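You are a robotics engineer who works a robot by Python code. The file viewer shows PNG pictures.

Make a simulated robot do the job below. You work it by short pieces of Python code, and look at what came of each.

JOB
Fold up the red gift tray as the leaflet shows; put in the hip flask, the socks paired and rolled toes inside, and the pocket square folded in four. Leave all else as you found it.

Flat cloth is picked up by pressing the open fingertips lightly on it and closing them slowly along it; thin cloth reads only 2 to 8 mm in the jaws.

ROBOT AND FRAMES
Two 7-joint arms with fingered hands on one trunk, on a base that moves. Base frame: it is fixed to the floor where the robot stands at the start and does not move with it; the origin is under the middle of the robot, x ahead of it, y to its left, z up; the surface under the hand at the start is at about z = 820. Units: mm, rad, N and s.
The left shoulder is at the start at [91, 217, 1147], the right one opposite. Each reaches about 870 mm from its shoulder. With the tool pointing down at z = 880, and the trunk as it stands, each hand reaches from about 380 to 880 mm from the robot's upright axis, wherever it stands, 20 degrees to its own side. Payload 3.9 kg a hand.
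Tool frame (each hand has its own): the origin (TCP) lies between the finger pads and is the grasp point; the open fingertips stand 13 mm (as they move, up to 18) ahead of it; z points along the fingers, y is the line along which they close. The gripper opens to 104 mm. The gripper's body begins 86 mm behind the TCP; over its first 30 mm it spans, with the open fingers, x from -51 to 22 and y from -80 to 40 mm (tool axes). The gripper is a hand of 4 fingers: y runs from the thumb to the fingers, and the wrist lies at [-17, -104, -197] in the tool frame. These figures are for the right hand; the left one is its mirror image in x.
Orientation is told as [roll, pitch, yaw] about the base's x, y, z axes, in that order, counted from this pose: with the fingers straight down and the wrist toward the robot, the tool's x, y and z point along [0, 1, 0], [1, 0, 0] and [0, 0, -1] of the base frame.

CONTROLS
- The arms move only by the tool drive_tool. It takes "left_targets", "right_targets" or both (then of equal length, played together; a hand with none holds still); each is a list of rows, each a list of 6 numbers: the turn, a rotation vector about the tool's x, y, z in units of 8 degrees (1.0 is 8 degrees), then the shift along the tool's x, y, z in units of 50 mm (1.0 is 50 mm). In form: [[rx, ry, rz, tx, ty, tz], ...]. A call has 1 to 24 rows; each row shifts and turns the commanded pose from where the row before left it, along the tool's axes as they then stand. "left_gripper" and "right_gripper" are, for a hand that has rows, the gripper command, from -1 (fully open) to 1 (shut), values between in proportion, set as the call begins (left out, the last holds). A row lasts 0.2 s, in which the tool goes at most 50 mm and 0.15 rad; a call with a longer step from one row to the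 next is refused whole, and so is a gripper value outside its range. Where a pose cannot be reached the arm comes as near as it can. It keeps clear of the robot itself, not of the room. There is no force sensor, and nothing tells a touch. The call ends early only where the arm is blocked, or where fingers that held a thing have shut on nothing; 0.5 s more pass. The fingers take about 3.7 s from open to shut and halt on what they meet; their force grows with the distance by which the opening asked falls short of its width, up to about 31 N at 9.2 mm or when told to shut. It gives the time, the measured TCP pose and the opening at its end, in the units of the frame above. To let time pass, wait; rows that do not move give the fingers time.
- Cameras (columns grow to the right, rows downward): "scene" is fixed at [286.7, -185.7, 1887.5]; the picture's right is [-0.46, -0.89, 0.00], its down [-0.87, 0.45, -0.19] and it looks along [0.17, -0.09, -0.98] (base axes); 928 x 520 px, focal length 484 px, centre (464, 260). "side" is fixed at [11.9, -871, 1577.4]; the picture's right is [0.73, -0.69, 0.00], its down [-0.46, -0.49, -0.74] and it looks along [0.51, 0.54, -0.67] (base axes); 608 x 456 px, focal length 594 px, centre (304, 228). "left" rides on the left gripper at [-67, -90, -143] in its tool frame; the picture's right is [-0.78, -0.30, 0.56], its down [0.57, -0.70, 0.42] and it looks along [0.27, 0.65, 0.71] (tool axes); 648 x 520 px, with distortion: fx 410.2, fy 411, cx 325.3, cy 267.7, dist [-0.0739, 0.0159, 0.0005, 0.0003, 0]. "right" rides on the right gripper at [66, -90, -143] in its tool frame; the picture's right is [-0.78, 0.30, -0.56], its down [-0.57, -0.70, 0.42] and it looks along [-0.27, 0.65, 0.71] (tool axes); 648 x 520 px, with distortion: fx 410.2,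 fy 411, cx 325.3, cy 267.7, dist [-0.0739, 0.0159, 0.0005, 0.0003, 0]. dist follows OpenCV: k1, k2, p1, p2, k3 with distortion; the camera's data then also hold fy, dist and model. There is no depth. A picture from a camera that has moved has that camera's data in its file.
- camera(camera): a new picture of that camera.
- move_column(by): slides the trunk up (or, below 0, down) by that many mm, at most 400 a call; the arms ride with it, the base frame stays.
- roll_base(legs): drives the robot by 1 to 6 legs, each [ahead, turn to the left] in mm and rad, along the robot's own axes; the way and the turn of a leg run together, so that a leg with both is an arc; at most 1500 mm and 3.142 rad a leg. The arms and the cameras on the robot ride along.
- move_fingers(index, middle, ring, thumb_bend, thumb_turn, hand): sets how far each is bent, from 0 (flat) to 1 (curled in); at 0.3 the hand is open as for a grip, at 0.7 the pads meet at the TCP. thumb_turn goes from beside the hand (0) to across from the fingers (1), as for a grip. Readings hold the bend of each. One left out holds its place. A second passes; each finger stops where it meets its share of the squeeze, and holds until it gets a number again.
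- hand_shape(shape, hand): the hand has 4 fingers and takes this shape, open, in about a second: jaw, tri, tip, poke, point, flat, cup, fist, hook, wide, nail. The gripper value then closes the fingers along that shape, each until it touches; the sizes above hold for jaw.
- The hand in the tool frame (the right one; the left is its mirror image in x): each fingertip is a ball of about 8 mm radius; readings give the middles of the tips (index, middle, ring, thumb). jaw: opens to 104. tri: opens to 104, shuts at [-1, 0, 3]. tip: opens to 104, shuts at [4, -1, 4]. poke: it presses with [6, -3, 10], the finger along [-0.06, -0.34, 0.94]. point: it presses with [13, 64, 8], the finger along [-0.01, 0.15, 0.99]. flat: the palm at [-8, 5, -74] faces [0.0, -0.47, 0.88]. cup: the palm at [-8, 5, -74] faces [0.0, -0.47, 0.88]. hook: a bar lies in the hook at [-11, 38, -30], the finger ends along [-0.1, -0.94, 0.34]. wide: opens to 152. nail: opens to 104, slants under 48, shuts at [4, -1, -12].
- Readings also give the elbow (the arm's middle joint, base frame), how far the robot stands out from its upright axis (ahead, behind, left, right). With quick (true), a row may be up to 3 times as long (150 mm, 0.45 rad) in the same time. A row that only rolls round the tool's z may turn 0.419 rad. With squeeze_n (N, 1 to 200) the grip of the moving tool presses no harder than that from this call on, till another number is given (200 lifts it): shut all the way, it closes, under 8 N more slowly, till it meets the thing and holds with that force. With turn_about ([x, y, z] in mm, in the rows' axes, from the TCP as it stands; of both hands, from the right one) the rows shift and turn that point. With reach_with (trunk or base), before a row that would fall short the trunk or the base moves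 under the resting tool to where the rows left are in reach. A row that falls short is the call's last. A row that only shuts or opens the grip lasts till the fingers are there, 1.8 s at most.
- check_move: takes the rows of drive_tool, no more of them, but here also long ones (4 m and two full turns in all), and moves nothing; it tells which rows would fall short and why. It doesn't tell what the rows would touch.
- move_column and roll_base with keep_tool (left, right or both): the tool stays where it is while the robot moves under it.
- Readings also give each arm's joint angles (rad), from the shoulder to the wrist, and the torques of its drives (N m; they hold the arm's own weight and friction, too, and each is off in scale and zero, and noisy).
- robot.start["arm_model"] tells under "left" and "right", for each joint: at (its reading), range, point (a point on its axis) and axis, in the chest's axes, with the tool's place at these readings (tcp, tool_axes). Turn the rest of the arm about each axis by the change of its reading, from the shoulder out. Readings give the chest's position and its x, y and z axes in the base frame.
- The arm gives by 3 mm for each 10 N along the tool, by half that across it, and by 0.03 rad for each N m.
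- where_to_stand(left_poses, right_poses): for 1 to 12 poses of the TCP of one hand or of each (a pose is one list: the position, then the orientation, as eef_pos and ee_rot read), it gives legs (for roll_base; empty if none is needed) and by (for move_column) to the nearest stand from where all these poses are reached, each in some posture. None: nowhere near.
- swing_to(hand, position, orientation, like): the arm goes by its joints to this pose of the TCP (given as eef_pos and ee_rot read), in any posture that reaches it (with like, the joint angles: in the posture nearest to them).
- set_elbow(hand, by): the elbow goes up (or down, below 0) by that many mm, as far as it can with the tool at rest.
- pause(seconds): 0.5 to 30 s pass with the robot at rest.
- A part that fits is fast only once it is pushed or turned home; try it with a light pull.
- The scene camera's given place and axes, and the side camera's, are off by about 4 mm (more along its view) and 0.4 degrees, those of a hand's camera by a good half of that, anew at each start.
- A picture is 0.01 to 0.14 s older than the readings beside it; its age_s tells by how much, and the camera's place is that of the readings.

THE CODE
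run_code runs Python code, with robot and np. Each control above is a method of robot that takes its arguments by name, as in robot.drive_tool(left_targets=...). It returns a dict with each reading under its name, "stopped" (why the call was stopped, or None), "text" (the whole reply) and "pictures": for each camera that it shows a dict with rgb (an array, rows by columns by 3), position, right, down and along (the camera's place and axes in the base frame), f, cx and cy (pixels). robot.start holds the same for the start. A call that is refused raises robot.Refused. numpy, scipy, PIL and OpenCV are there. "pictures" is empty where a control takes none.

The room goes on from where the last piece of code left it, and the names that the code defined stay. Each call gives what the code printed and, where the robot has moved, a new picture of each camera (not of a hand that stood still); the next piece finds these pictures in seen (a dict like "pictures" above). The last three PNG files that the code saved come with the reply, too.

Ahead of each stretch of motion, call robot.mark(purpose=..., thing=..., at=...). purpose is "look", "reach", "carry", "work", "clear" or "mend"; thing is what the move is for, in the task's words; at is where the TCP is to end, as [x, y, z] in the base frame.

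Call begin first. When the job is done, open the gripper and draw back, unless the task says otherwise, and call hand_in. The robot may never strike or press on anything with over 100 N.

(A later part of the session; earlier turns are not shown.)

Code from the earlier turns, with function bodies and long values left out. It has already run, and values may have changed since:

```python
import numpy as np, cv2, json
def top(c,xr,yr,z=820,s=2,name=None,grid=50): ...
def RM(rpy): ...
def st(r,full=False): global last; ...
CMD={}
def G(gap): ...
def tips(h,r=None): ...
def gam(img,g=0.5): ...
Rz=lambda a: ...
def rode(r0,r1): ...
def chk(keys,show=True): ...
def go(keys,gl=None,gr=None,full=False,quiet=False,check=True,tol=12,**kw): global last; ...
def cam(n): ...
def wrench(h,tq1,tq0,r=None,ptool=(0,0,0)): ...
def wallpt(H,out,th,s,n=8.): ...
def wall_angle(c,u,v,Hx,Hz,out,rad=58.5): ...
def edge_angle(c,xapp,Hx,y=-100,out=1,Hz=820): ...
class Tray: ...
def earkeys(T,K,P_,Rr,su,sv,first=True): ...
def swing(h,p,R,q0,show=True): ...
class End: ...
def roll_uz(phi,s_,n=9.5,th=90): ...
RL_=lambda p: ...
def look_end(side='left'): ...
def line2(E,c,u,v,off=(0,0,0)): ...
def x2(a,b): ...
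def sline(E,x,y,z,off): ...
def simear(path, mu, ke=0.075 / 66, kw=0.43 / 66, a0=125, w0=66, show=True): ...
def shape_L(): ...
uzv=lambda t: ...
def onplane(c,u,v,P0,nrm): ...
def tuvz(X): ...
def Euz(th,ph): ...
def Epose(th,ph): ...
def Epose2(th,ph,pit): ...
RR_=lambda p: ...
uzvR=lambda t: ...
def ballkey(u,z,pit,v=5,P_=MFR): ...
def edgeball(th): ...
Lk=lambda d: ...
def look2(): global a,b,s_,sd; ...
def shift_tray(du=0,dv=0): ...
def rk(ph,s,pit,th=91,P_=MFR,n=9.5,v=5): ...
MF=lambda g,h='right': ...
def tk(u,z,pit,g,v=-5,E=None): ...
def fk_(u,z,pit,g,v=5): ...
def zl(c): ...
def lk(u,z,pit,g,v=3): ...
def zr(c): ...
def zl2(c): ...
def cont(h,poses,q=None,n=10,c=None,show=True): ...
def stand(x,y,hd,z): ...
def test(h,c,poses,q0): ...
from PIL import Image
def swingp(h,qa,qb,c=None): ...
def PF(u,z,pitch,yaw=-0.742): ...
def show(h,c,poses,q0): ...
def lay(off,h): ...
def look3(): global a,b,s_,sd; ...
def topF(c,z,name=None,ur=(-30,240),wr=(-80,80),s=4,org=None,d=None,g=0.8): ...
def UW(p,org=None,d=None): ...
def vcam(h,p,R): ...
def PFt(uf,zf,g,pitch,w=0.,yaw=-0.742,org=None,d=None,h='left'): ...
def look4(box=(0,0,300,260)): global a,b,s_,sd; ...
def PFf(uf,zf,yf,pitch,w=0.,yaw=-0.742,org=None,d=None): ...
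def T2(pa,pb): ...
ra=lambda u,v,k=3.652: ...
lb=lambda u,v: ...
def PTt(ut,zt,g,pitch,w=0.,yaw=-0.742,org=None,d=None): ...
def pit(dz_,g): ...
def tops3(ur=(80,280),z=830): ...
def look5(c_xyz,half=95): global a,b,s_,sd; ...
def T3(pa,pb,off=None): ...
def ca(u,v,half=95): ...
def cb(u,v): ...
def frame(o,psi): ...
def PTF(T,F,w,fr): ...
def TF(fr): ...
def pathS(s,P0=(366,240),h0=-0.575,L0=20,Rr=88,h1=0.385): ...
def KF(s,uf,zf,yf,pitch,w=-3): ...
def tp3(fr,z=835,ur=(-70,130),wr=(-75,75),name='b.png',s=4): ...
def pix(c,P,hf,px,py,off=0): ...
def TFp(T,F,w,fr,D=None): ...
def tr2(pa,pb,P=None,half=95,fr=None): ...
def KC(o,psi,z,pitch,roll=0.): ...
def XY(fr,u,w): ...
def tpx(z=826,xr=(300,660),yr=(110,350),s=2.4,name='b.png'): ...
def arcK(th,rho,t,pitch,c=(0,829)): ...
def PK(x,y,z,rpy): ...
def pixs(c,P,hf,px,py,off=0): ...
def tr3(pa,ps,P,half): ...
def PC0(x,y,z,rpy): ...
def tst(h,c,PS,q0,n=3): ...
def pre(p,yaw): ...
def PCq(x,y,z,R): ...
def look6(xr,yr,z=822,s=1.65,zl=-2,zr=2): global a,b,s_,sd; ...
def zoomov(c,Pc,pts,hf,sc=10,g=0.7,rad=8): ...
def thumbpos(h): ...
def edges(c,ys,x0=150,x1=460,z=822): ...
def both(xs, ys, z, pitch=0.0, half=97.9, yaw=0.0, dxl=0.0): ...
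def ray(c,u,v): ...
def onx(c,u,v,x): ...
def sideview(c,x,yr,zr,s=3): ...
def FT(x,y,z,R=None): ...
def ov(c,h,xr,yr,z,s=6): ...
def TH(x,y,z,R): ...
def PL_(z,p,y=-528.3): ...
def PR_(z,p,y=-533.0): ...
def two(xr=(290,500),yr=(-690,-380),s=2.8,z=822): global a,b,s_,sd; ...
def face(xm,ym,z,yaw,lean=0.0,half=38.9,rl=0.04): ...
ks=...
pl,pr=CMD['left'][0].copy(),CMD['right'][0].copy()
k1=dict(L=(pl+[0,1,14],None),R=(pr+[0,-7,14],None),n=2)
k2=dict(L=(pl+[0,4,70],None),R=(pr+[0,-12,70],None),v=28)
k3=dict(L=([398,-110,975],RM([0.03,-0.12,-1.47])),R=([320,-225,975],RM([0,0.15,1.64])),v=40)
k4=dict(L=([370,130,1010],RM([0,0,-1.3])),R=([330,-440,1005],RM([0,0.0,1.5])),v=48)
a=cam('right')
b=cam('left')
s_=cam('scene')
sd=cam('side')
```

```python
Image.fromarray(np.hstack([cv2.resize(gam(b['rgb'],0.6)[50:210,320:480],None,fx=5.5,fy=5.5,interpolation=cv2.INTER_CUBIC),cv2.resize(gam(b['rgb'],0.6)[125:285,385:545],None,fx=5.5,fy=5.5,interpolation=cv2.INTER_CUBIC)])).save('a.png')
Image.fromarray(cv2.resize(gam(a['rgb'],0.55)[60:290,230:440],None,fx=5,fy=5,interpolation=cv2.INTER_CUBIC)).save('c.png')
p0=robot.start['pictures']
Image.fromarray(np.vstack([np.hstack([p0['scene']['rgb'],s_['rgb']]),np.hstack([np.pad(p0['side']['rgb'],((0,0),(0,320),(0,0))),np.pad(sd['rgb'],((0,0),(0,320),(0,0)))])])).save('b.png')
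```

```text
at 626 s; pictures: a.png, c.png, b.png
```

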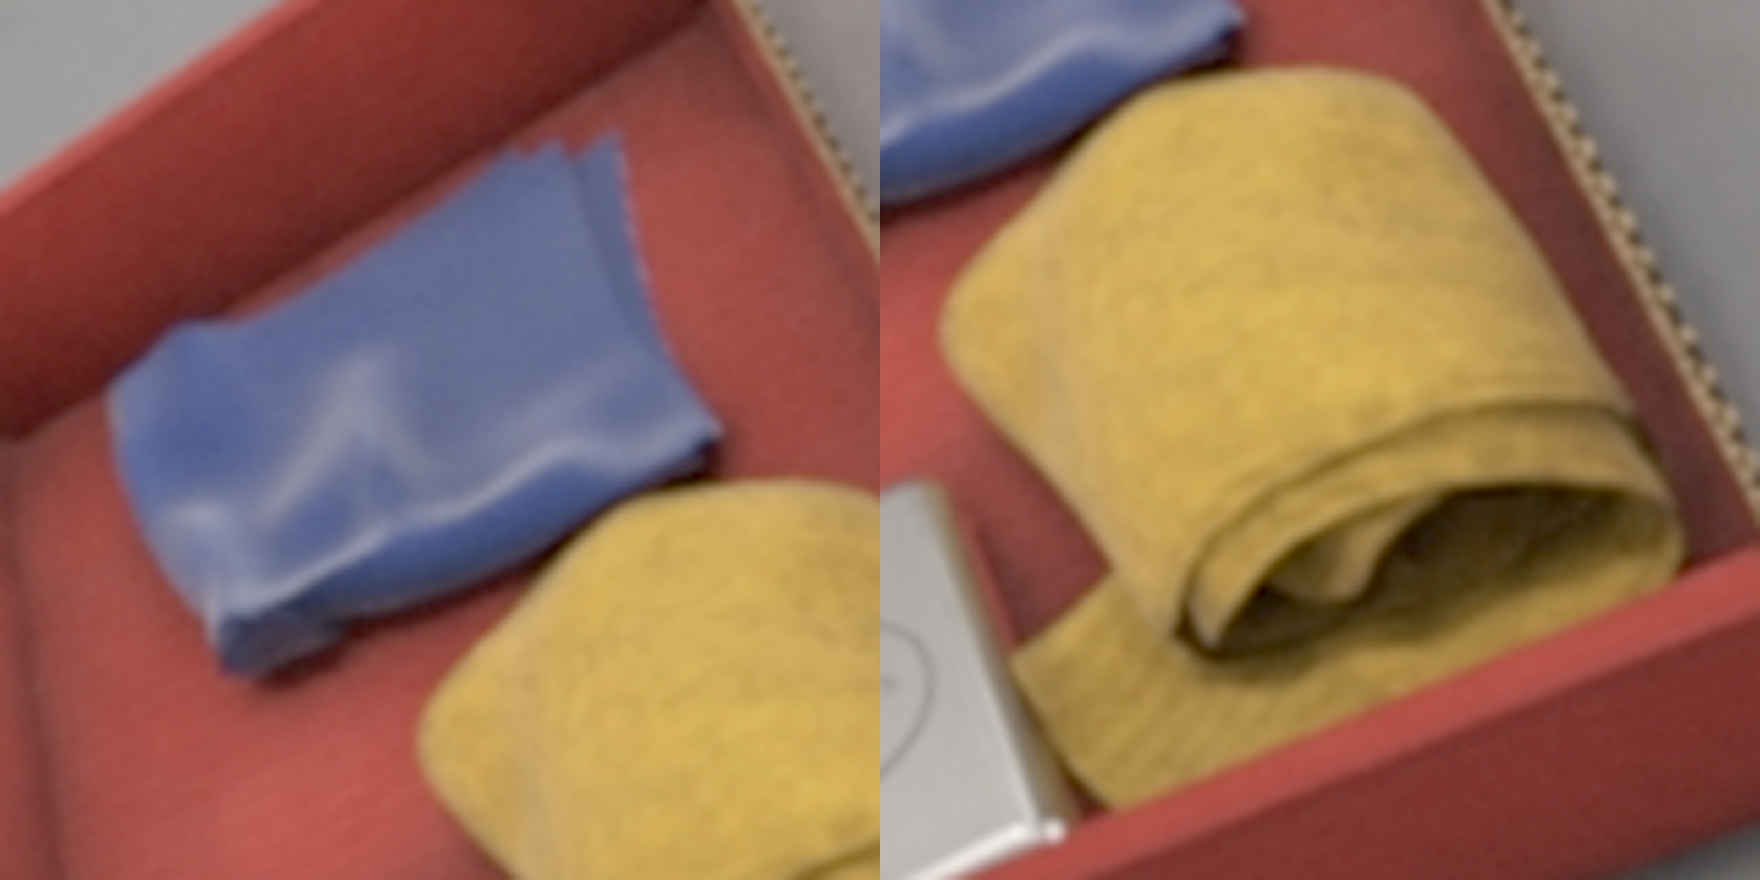

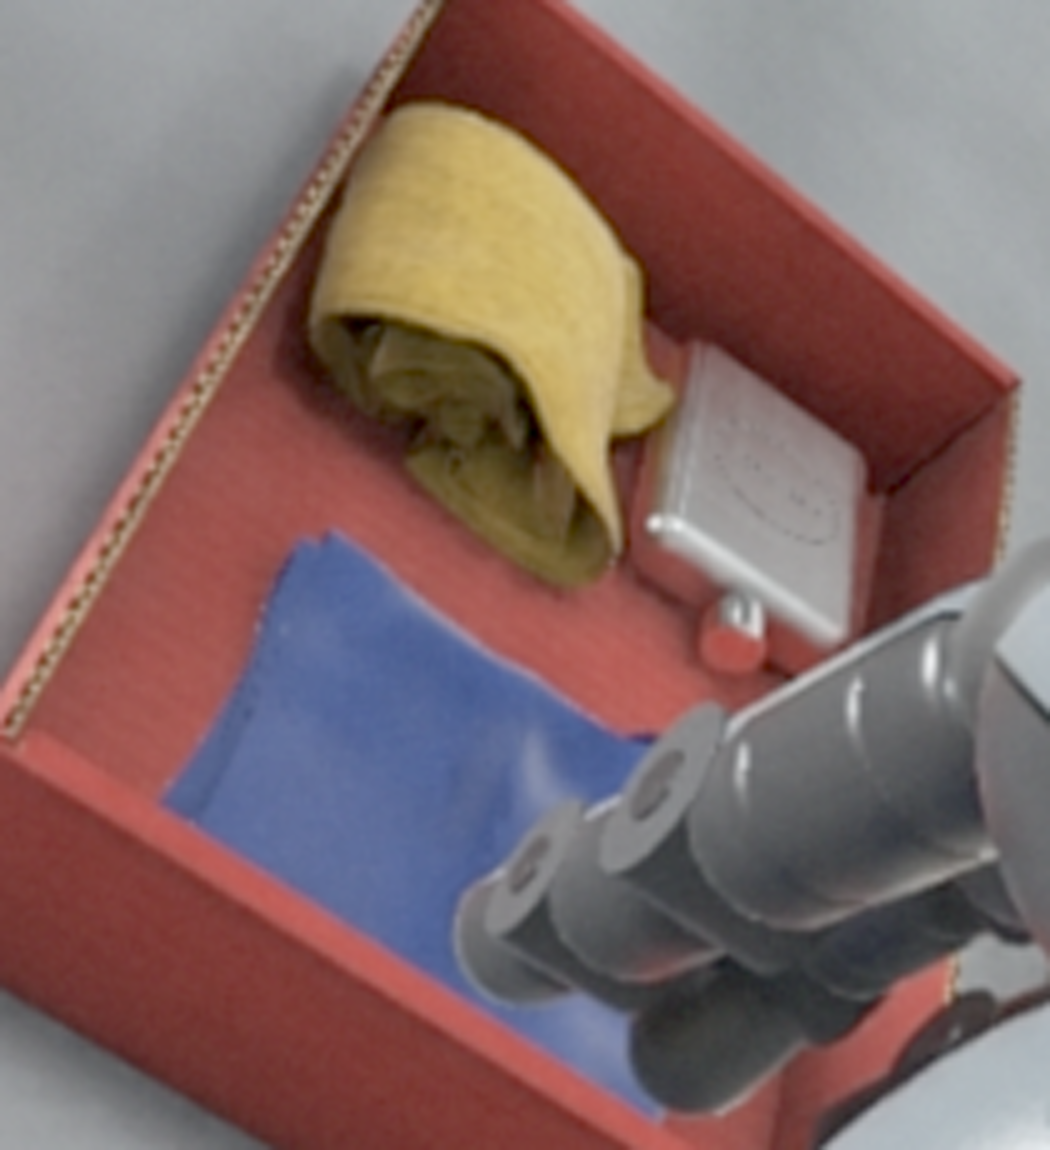

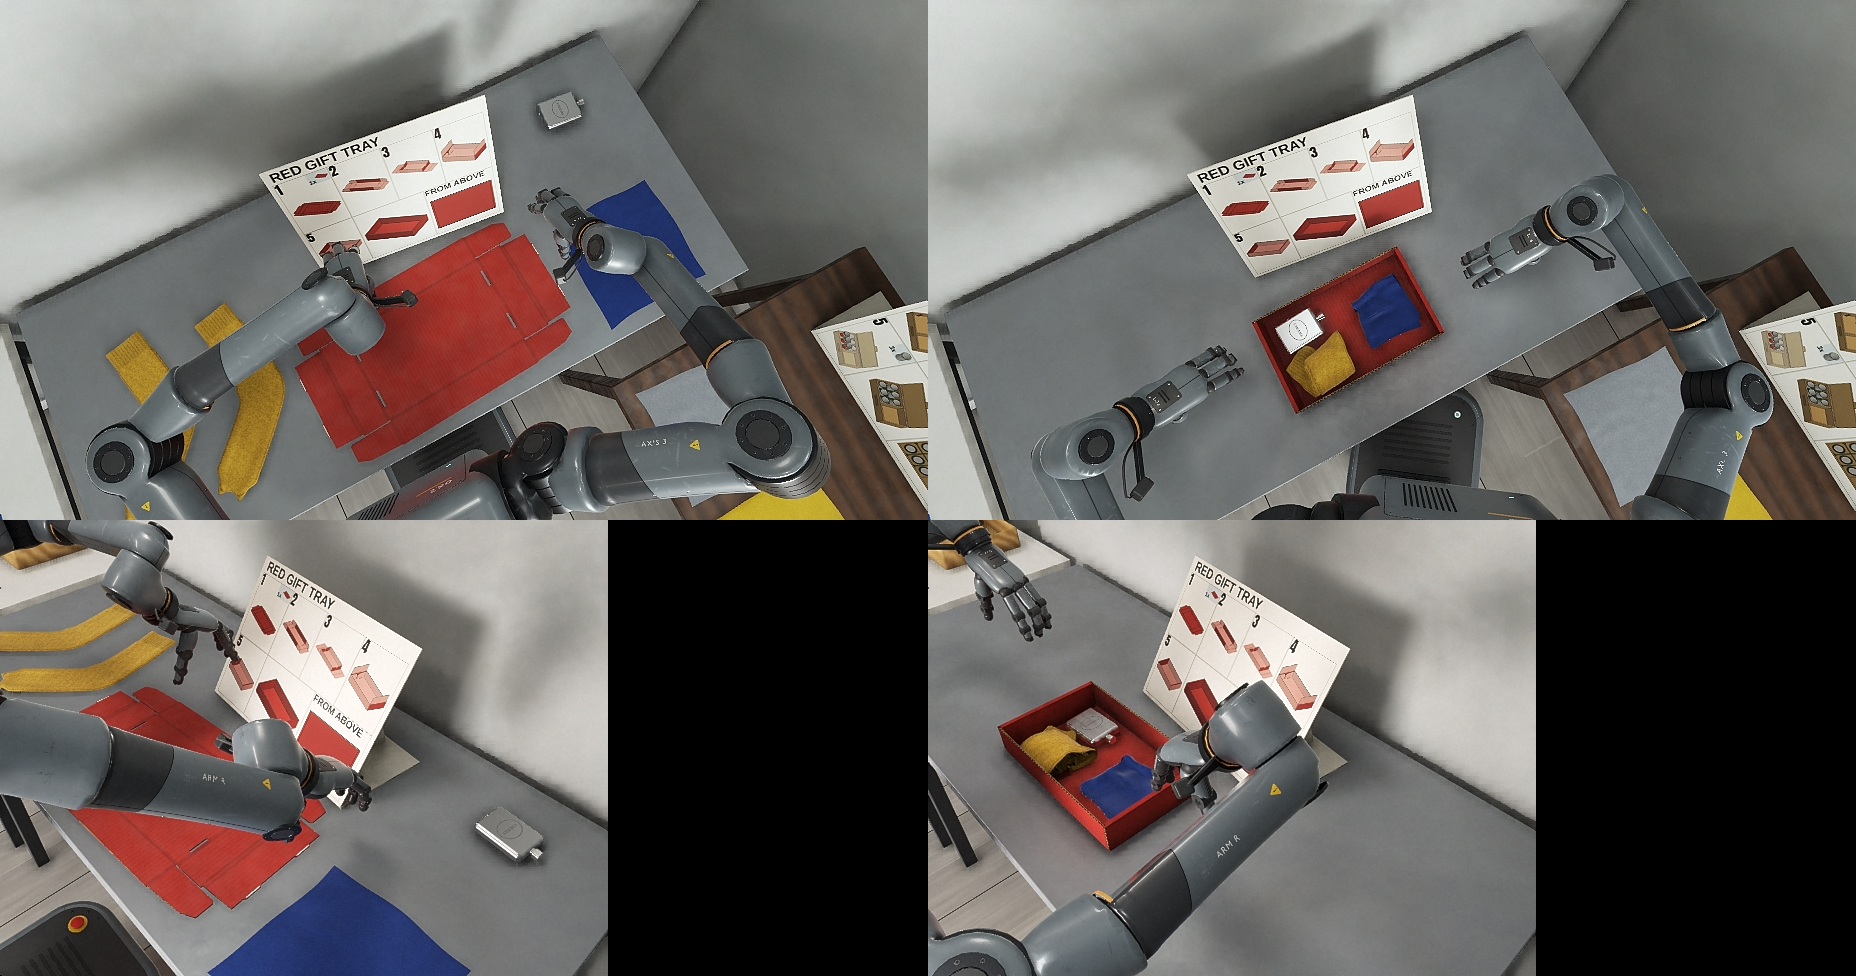

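```python
s_before=s_
r=robot.pause(seconds=2); st(r)
s_=cam('scene')
Image.fromarray(gam(np.hstack([top(s_before,(250,510),(-330,60),z=826,s=2.3),top(s_,(250,510),(-330,60),z=826,s=2.3)]),0.6)).save('b.png')
im=top(s_,(280,480),(-300,-130),z=828,s=2,grid=1000).astype(int)
m=((im[...,2]-im[...,0])>15).astype(np.uint8); m=cv2.morphologyEx(m,cv2.MORPH_OPEN,np.ones((5,5),np.uint8))
cn=max(cv2.findContours(m,cv2.RETR_EXTERNAL,cv2.CHAIN_APPROX_NONE)[0],key=cv2.contourArea)
print('square box mm',np.array(cv2.minAreaRect(cn)[1])/2,'area share',cv2.contourArea(cn)/4/249**2)
```

```text
left [ 371.9  128.3 1011.5] [ 0.004 -0.003 -1.304] jaw gap 93.9 q [-0.92  0.58  1.03  2.17 -1.4   1.57  2.02]
right [ 330.3 -441.3 1003.1] [2.000e-03 1.000e-03 1.503e+00] jaw gap 96.4 q [ 0.99  0.82 -0.86  1.41 -1.27  1.54  1.74]
square box mm [125.93431091 129.9755249 ] area share 0.2245629102756407
at 631 s; pictures: scene, side, b.png
```

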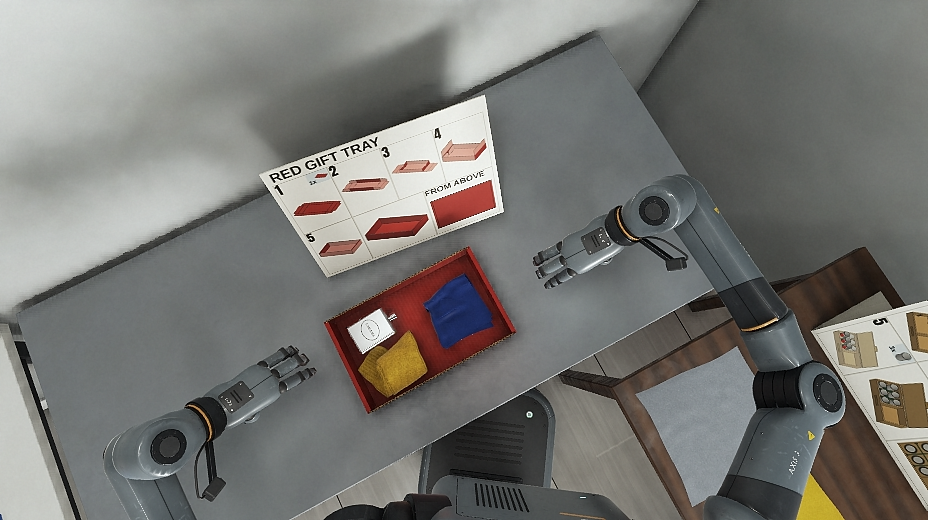

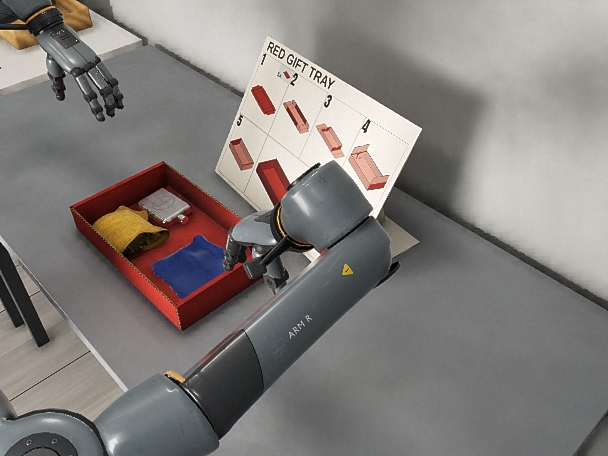

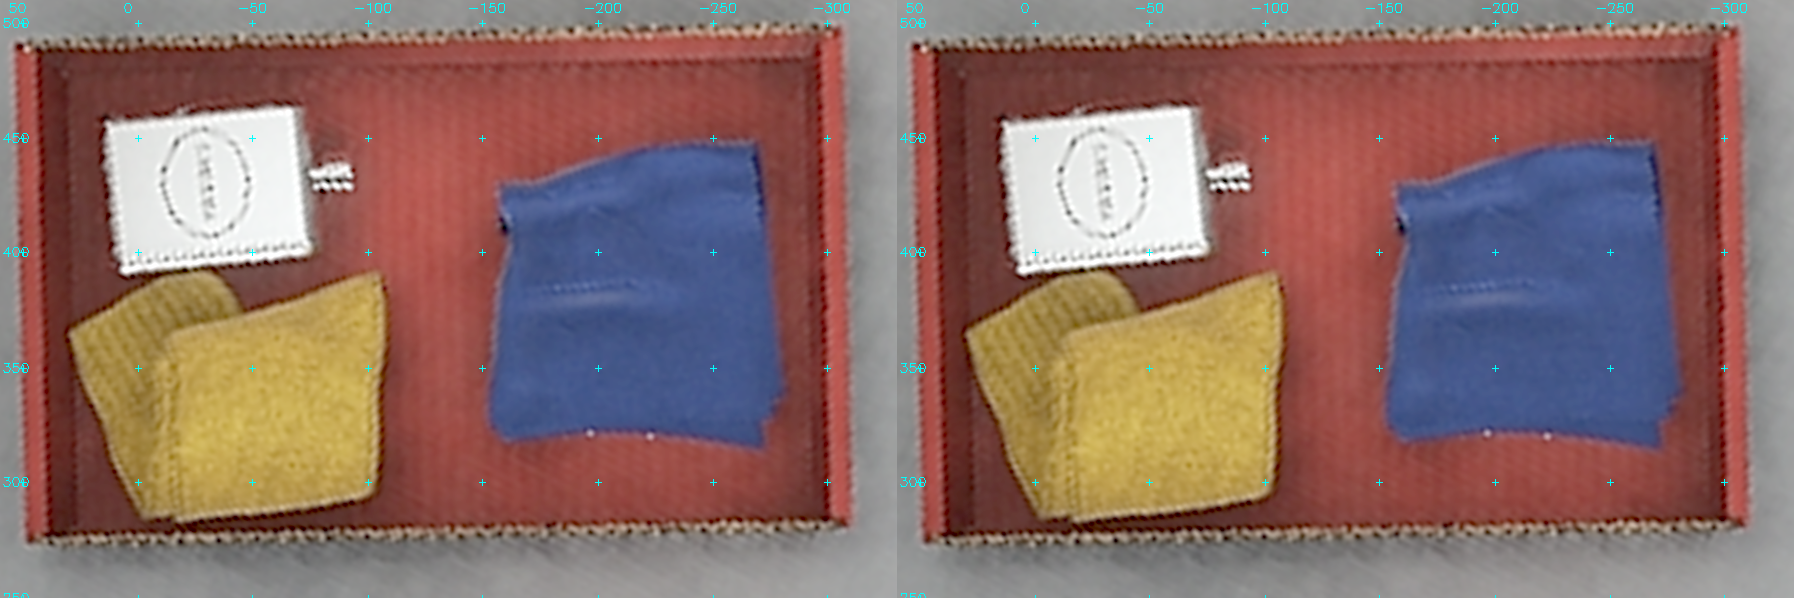

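Request:
hand_in()

```text
Handed in.
```

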